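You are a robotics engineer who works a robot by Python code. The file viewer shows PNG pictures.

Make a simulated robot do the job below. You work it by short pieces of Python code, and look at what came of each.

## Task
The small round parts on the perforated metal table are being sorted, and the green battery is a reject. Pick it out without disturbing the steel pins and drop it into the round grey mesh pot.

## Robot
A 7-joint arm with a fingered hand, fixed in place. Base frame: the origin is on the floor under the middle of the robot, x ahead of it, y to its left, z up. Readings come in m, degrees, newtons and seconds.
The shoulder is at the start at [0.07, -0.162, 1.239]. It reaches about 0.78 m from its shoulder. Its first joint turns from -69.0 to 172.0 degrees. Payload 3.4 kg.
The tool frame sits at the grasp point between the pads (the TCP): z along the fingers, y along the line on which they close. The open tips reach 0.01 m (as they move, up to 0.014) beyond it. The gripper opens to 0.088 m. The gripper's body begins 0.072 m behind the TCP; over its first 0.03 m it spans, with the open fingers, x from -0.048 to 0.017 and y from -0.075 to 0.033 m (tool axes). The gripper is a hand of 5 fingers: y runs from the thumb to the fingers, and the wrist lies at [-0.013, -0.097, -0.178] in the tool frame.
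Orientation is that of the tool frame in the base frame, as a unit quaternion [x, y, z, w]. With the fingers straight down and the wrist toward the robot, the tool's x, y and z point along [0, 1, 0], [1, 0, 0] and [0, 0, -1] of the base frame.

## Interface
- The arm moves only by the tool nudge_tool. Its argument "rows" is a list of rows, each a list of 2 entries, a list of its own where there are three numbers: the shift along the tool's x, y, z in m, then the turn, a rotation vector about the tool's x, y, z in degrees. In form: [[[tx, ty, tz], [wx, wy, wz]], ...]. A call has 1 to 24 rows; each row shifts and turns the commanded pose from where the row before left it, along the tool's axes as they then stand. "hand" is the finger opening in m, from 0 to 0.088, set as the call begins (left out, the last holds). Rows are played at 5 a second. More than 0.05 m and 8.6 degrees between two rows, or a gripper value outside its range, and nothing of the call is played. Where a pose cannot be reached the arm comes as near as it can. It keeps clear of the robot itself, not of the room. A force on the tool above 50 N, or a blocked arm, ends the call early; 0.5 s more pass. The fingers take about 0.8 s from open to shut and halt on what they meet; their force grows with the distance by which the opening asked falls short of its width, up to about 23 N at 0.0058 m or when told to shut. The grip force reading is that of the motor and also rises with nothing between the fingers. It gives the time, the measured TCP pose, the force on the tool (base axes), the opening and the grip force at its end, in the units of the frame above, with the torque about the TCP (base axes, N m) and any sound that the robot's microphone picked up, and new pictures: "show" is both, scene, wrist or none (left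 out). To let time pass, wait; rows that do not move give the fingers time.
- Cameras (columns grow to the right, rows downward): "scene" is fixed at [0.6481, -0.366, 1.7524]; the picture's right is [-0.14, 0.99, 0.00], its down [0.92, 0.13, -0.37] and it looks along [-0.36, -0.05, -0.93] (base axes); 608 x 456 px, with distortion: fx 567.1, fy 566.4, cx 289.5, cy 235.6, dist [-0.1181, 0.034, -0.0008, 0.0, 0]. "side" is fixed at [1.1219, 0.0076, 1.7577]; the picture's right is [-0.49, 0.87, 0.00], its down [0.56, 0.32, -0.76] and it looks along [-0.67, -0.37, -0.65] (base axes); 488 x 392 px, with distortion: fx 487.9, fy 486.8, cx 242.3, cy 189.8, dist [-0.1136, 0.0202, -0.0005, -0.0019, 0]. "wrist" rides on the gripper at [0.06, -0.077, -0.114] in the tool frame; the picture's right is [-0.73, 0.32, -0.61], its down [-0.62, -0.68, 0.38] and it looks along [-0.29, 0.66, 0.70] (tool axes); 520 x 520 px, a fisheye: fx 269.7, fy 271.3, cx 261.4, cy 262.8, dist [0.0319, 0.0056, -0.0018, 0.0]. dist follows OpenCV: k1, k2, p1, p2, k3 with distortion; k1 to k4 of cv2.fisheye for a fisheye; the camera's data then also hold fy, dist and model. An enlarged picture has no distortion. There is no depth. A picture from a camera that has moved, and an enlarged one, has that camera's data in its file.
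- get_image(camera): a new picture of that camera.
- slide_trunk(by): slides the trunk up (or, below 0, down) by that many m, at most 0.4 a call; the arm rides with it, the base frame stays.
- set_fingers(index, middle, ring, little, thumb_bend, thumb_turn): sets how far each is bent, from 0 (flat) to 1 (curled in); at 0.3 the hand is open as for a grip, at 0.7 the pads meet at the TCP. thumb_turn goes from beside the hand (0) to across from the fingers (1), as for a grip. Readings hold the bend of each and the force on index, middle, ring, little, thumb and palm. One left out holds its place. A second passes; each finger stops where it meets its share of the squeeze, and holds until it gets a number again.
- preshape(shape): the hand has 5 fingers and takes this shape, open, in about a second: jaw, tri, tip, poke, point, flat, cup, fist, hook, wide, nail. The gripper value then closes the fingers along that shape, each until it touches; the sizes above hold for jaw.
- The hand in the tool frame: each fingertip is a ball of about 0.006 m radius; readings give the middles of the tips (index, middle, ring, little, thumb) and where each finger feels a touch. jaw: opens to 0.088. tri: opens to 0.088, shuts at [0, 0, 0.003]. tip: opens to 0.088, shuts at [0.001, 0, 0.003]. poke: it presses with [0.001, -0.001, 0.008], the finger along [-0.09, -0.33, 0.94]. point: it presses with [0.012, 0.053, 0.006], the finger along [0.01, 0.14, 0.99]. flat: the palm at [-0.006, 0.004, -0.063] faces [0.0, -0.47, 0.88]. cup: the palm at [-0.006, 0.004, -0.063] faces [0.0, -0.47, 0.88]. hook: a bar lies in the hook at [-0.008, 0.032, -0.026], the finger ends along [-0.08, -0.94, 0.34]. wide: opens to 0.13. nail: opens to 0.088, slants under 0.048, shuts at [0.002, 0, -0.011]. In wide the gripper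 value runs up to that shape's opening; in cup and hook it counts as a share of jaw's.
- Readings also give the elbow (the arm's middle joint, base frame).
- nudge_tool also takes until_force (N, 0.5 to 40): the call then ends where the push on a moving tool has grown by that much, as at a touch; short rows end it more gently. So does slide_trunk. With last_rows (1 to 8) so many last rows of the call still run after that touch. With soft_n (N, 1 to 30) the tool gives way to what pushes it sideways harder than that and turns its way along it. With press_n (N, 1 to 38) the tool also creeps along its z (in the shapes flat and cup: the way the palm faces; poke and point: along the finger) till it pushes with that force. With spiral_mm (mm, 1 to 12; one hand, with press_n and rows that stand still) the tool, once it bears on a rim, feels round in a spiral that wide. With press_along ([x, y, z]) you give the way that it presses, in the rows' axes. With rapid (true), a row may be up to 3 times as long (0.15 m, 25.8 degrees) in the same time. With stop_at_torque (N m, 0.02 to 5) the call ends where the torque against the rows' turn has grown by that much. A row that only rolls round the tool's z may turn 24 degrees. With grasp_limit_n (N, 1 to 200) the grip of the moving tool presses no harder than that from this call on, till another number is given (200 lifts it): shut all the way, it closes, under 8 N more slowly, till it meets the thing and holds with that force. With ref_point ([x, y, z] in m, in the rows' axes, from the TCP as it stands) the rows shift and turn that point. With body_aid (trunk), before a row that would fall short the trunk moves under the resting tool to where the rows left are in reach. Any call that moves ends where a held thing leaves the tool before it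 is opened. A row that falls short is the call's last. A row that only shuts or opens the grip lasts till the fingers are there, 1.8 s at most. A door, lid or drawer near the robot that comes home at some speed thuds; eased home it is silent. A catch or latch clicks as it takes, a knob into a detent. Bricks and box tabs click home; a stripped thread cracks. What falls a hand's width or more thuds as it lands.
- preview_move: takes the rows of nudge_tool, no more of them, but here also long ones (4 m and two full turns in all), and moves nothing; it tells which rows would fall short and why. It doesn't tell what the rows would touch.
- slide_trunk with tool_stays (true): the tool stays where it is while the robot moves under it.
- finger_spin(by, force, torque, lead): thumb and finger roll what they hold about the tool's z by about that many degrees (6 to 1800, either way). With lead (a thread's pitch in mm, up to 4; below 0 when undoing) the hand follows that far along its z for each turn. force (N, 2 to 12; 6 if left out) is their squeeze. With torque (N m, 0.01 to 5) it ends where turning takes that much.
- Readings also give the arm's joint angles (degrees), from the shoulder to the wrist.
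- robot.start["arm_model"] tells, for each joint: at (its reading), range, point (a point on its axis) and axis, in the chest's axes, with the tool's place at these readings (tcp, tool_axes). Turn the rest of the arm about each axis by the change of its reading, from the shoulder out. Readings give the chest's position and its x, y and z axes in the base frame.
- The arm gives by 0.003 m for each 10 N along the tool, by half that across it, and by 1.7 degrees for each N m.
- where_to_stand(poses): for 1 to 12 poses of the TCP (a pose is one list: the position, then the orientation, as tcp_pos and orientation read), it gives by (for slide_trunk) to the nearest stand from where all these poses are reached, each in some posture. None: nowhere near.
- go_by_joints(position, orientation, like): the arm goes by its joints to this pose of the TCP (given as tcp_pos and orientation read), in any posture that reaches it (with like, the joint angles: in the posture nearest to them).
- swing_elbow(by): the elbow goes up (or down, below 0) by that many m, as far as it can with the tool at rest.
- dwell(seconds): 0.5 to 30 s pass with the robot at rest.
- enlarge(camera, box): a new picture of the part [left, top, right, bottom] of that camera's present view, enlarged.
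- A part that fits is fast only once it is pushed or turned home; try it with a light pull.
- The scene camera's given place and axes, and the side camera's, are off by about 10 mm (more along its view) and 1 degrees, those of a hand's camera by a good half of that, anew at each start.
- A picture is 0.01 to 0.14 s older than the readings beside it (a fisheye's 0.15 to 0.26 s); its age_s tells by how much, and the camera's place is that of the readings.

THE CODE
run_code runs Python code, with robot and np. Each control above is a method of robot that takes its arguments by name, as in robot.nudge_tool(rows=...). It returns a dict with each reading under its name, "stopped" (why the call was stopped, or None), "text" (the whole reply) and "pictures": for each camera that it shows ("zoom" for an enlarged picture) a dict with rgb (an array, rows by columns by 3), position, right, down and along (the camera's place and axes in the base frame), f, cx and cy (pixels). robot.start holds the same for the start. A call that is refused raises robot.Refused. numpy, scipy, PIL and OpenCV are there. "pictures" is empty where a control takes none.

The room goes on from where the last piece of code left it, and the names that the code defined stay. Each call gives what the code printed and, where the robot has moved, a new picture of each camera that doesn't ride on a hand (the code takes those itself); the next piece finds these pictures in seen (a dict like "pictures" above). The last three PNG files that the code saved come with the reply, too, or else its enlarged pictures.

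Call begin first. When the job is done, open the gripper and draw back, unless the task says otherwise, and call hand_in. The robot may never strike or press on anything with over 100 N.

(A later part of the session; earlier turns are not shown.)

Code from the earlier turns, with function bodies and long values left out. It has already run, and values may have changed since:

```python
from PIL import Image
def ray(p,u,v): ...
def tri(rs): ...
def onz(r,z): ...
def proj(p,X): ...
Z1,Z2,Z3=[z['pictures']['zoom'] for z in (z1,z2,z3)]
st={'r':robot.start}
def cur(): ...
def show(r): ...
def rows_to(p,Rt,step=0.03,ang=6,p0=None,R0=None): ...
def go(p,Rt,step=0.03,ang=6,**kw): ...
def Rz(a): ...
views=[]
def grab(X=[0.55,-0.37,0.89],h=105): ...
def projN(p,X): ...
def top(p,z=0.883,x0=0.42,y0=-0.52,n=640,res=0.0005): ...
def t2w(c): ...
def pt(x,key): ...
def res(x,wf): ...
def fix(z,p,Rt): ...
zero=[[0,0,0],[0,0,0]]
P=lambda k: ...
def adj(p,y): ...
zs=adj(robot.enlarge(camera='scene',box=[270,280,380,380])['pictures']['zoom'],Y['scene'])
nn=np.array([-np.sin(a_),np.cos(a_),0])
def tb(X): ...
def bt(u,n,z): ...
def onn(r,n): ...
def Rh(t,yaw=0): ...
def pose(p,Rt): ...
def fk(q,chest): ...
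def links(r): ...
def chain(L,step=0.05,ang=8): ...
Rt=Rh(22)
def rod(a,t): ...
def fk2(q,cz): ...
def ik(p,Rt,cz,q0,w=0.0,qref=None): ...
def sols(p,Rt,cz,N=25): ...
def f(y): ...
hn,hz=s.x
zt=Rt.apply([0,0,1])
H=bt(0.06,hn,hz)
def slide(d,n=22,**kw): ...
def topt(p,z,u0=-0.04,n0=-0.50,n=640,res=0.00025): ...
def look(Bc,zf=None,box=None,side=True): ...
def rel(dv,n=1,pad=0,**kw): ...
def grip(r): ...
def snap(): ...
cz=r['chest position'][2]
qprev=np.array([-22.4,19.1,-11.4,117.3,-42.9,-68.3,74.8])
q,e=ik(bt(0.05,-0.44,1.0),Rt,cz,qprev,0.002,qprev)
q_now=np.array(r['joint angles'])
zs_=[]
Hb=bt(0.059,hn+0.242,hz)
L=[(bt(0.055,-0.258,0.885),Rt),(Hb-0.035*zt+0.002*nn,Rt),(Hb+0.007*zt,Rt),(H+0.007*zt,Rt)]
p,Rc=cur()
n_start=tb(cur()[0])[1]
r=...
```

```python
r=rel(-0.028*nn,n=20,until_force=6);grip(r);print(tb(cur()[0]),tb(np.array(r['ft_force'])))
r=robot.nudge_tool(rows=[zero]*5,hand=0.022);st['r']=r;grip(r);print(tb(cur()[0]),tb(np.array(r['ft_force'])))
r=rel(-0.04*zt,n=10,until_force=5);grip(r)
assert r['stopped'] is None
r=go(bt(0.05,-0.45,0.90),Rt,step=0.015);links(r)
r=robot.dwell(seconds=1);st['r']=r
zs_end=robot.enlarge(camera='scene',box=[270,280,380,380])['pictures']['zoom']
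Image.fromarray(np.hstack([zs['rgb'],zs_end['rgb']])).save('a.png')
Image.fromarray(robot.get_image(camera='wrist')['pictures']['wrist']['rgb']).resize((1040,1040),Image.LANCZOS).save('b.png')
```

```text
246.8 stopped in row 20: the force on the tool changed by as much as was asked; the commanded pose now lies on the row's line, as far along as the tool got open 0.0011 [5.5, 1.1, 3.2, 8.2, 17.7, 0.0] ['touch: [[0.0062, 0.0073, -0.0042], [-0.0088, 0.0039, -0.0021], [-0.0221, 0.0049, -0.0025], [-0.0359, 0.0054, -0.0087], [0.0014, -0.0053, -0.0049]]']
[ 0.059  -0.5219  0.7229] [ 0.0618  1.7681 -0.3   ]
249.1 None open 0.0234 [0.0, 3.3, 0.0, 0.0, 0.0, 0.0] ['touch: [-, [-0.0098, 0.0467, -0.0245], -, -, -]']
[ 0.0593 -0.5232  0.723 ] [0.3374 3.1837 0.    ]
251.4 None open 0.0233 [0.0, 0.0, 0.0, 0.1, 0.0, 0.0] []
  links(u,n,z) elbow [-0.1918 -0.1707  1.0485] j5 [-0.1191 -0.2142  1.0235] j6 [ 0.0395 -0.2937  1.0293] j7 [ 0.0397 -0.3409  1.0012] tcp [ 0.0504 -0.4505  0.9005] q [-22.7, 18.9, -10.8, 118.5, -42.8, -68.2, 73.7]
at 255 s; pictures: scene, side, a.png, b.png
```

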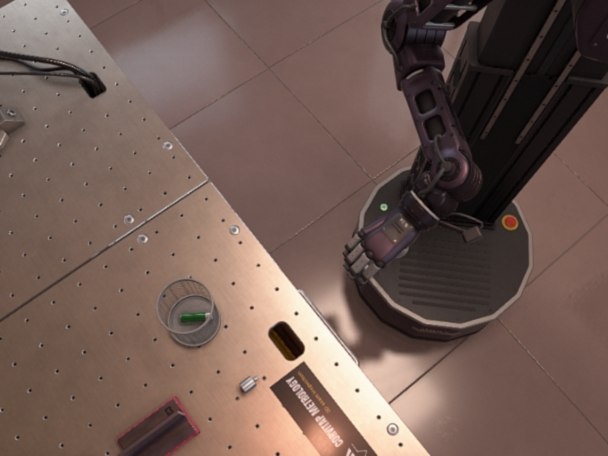

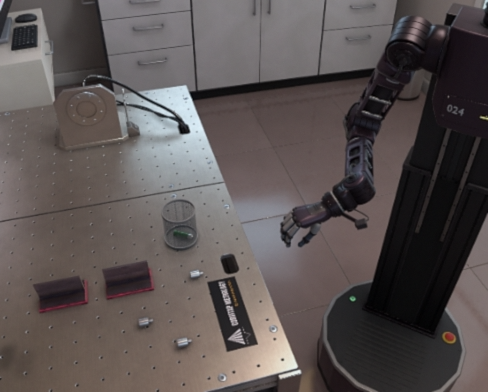

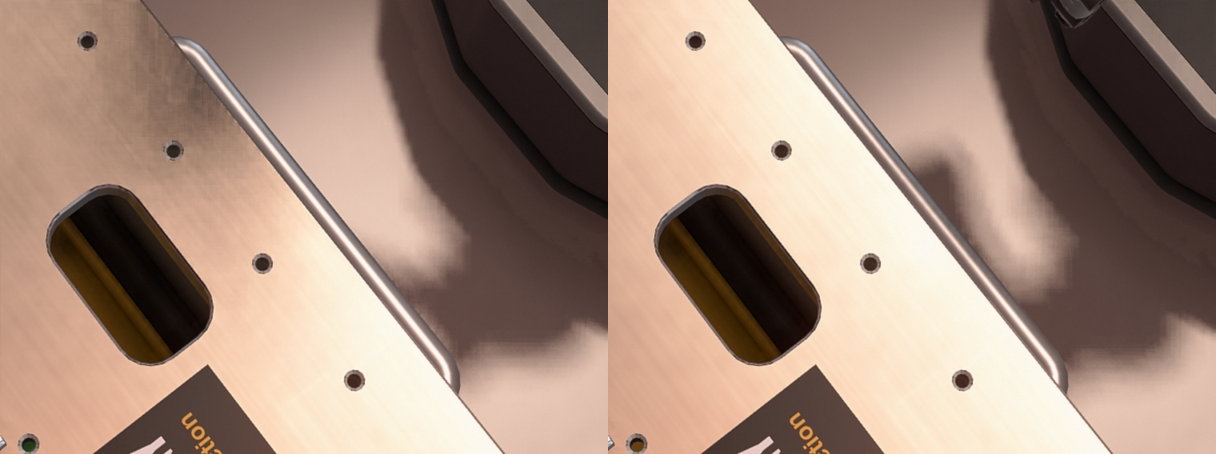

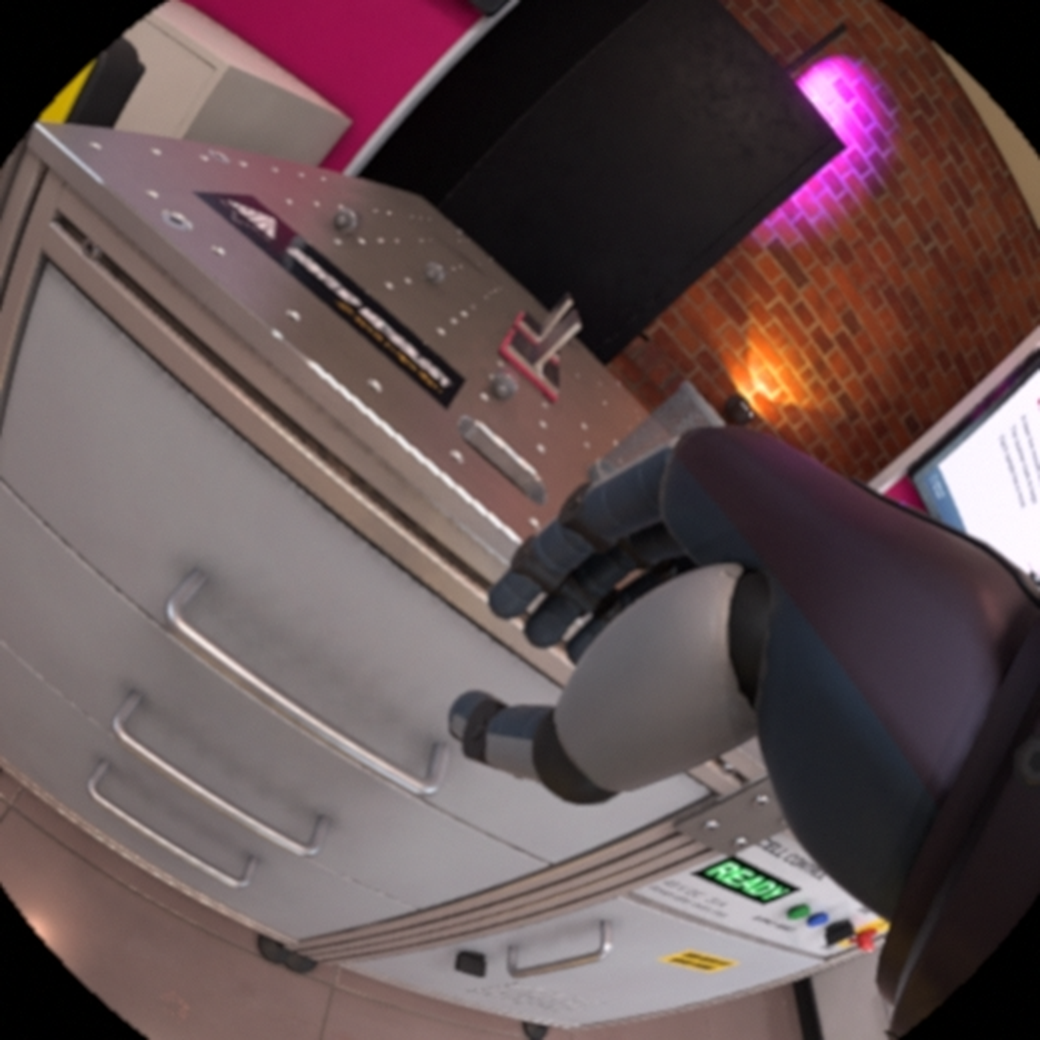

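```python
r=robot.slide_trunk(by=0.11);st['r']=r
cam6=fix(views[6]['z'],views[6]['p'],views[6]['R'])['position']
Rv=Rh(10);Tv=cam6-Rv.apply([0.06,-0.066,-0.113]);print(tb(Tv))
pv=robot.preview_move(rows=rows_to(Tv,Rv,step=0.02))['text'];print(pv)
if pv.startswith('every row'):
    r=go(Tv,Rv,step=0.02);links(r)
    r=robot.dwell(seconds=0.6);st['r']=r;p,Rc=cur()
    W=fix(robot.get_image(camera='wrist')['pictures']['wrist'],p,Rc);c=proj(W,bt(0.05,-0.613,0.879))
    zz=fix(robot.enlarge(camera='wrist',box=[int(c[0]-45),int(c[1]-45),int(c[0]+45),int(c[1]+45)])['pictures']['zoom'],p,Rc)
    v=views[6]
    Image.fromarray(np.hstack([topt(fix(v['z'],v['p'],v['R']),0.697,n0=-0.742),topt(zz,0.697,n0=-0.742)])).save('a.png')
z3e=robot.enlarge(camera='side',box=[110,180,290,380])['pictures']['zoom']
Image.fromarray(np.hstack([Z3['rgb'],z3e['rgb']])).save('b.png')
```

```text
[ 0.0722 -0.5812  1.0528]
every row is in reach
fingertips at the last pose, as now bent (base frame): [[0.476, -0.372, 1.053], [0.465, -0.382, 1.053], [0.455, -0.391, 1.056], [0.447, -0.399, 1.067], [0.449, -0.35, 1.048]]
  links(u,n,z) elbow [-0.1368 -0.2883  1.1648] j5 [-0.0757 -0.352   1.1632] j6 [ 0.0596 -0.4562  1.2115] j7 [ 0.0595 -0.4965  1.1741] tcp [ 0.0712 -0.5809  1.052 ] q [1.1, 26.3, 0.4, 106.3, -9.3, -75.9, 51.9]
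at 260 s; pictures: scene, side, a.png, b.png
```

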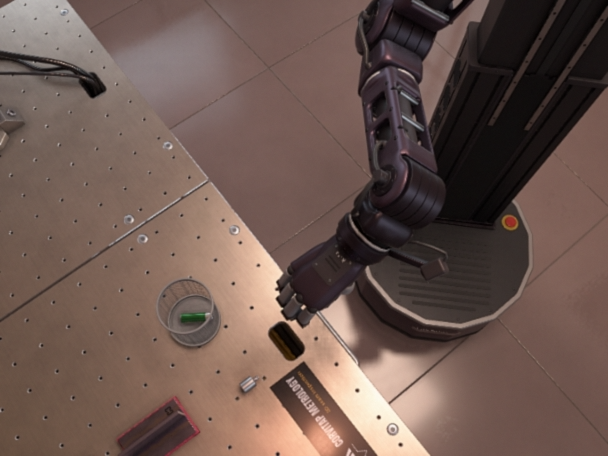

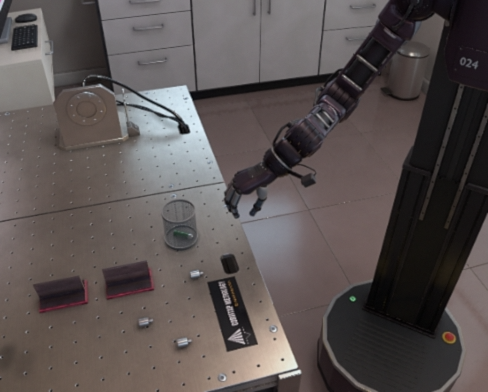

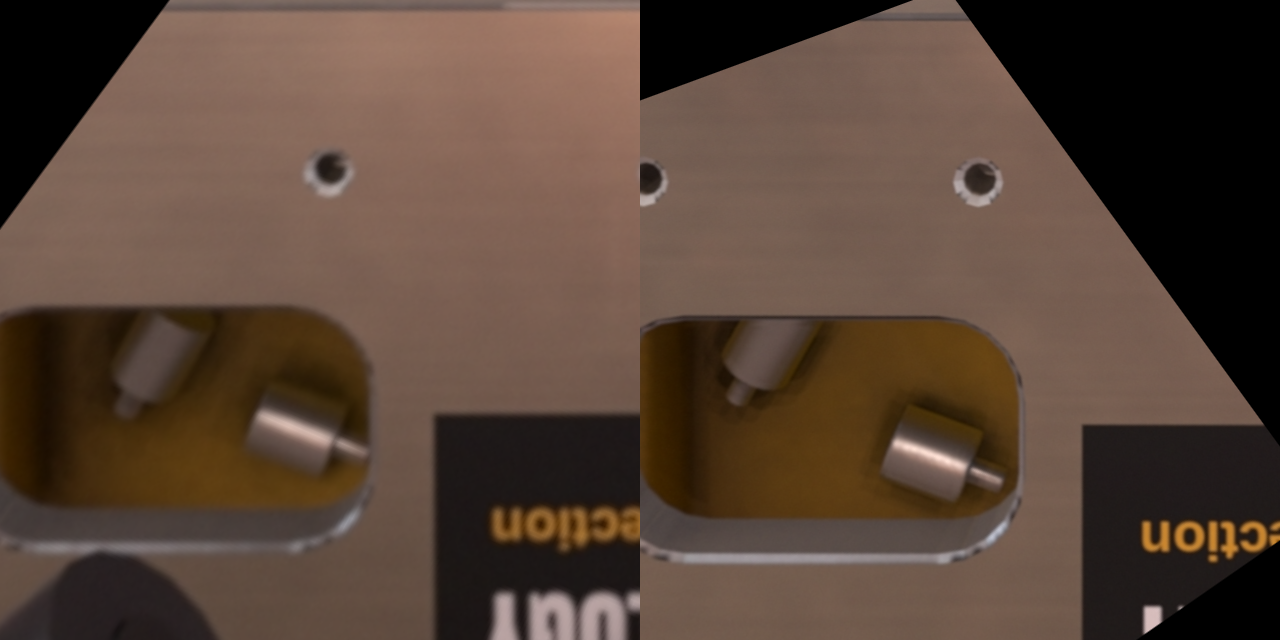

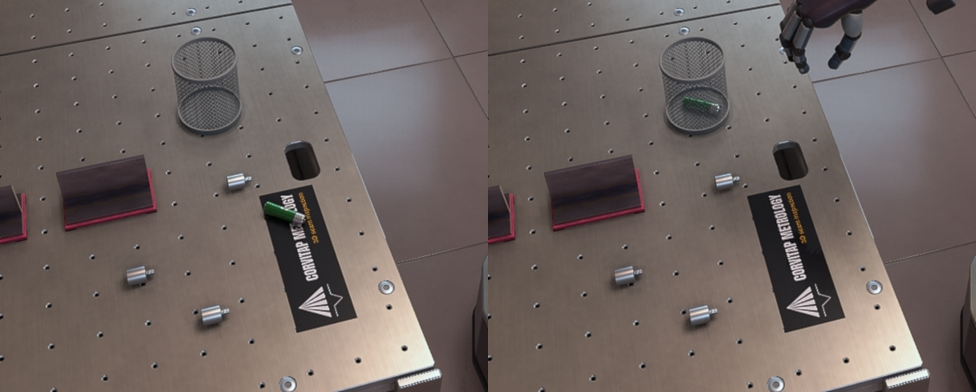

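```python
r=go(bt(0.05,-0.44,1.02),Rt,step=0.02,hand=0.088);links(r)
r=robot.dwell(seconds=1);st['r']=r;print(r['opening'],r['finger forces'],r['ft_force'])
Image.fromarray(robot.enlarge(camera='scene',box=[130,250,350,440])['pictures']['zoom']['rgb']).save('a.png')
```

```text
links(u,n,z) elbow [-0.1807 -0.1404  1.1527] j5 [-0.1102 -0.1898  1.1332] j6 [ 0.0394 -0.2836  1.1515] j7 [ 0.0392 -0.3306  1.1231] tcp [ 0.051  -0.4406  1.0226] q [-24.4, 12.8, -6.9, 122.1, -43.5, -66.7, 66.5]
0.0826 [0.1, 0.0, 0.1, 0.0, 0.1, 0.1] [0.0, 0.5, -0.7]
at 264 s; pictures: scene, side, a.png
```

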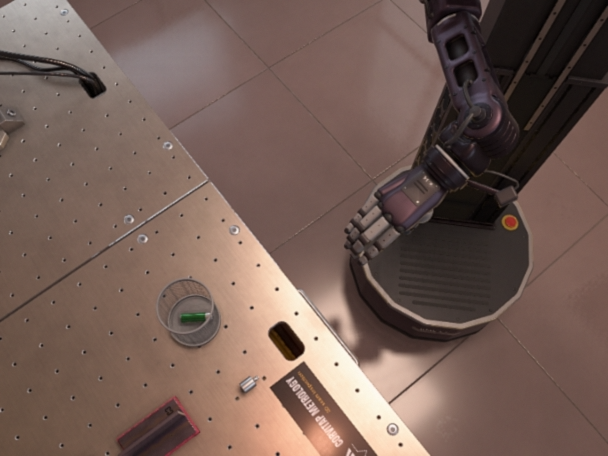

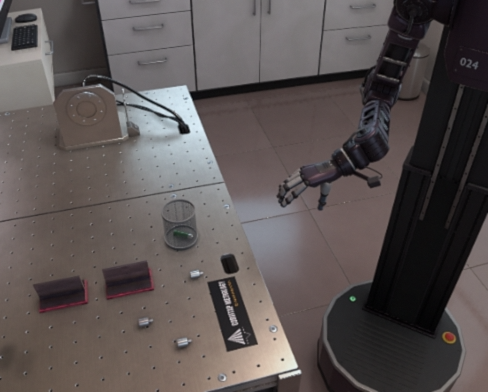

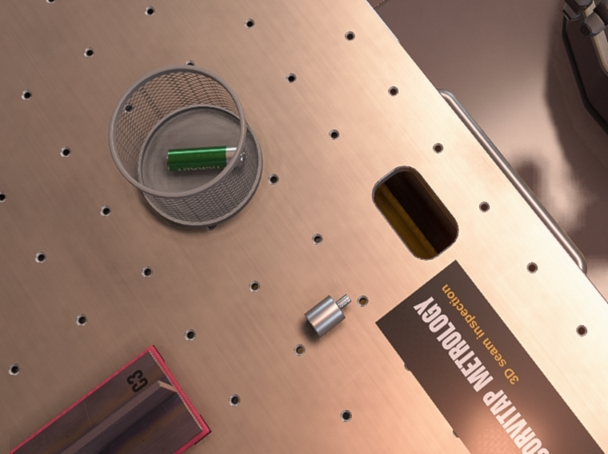

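Request:
hand_in()

```text
Handed in.
```

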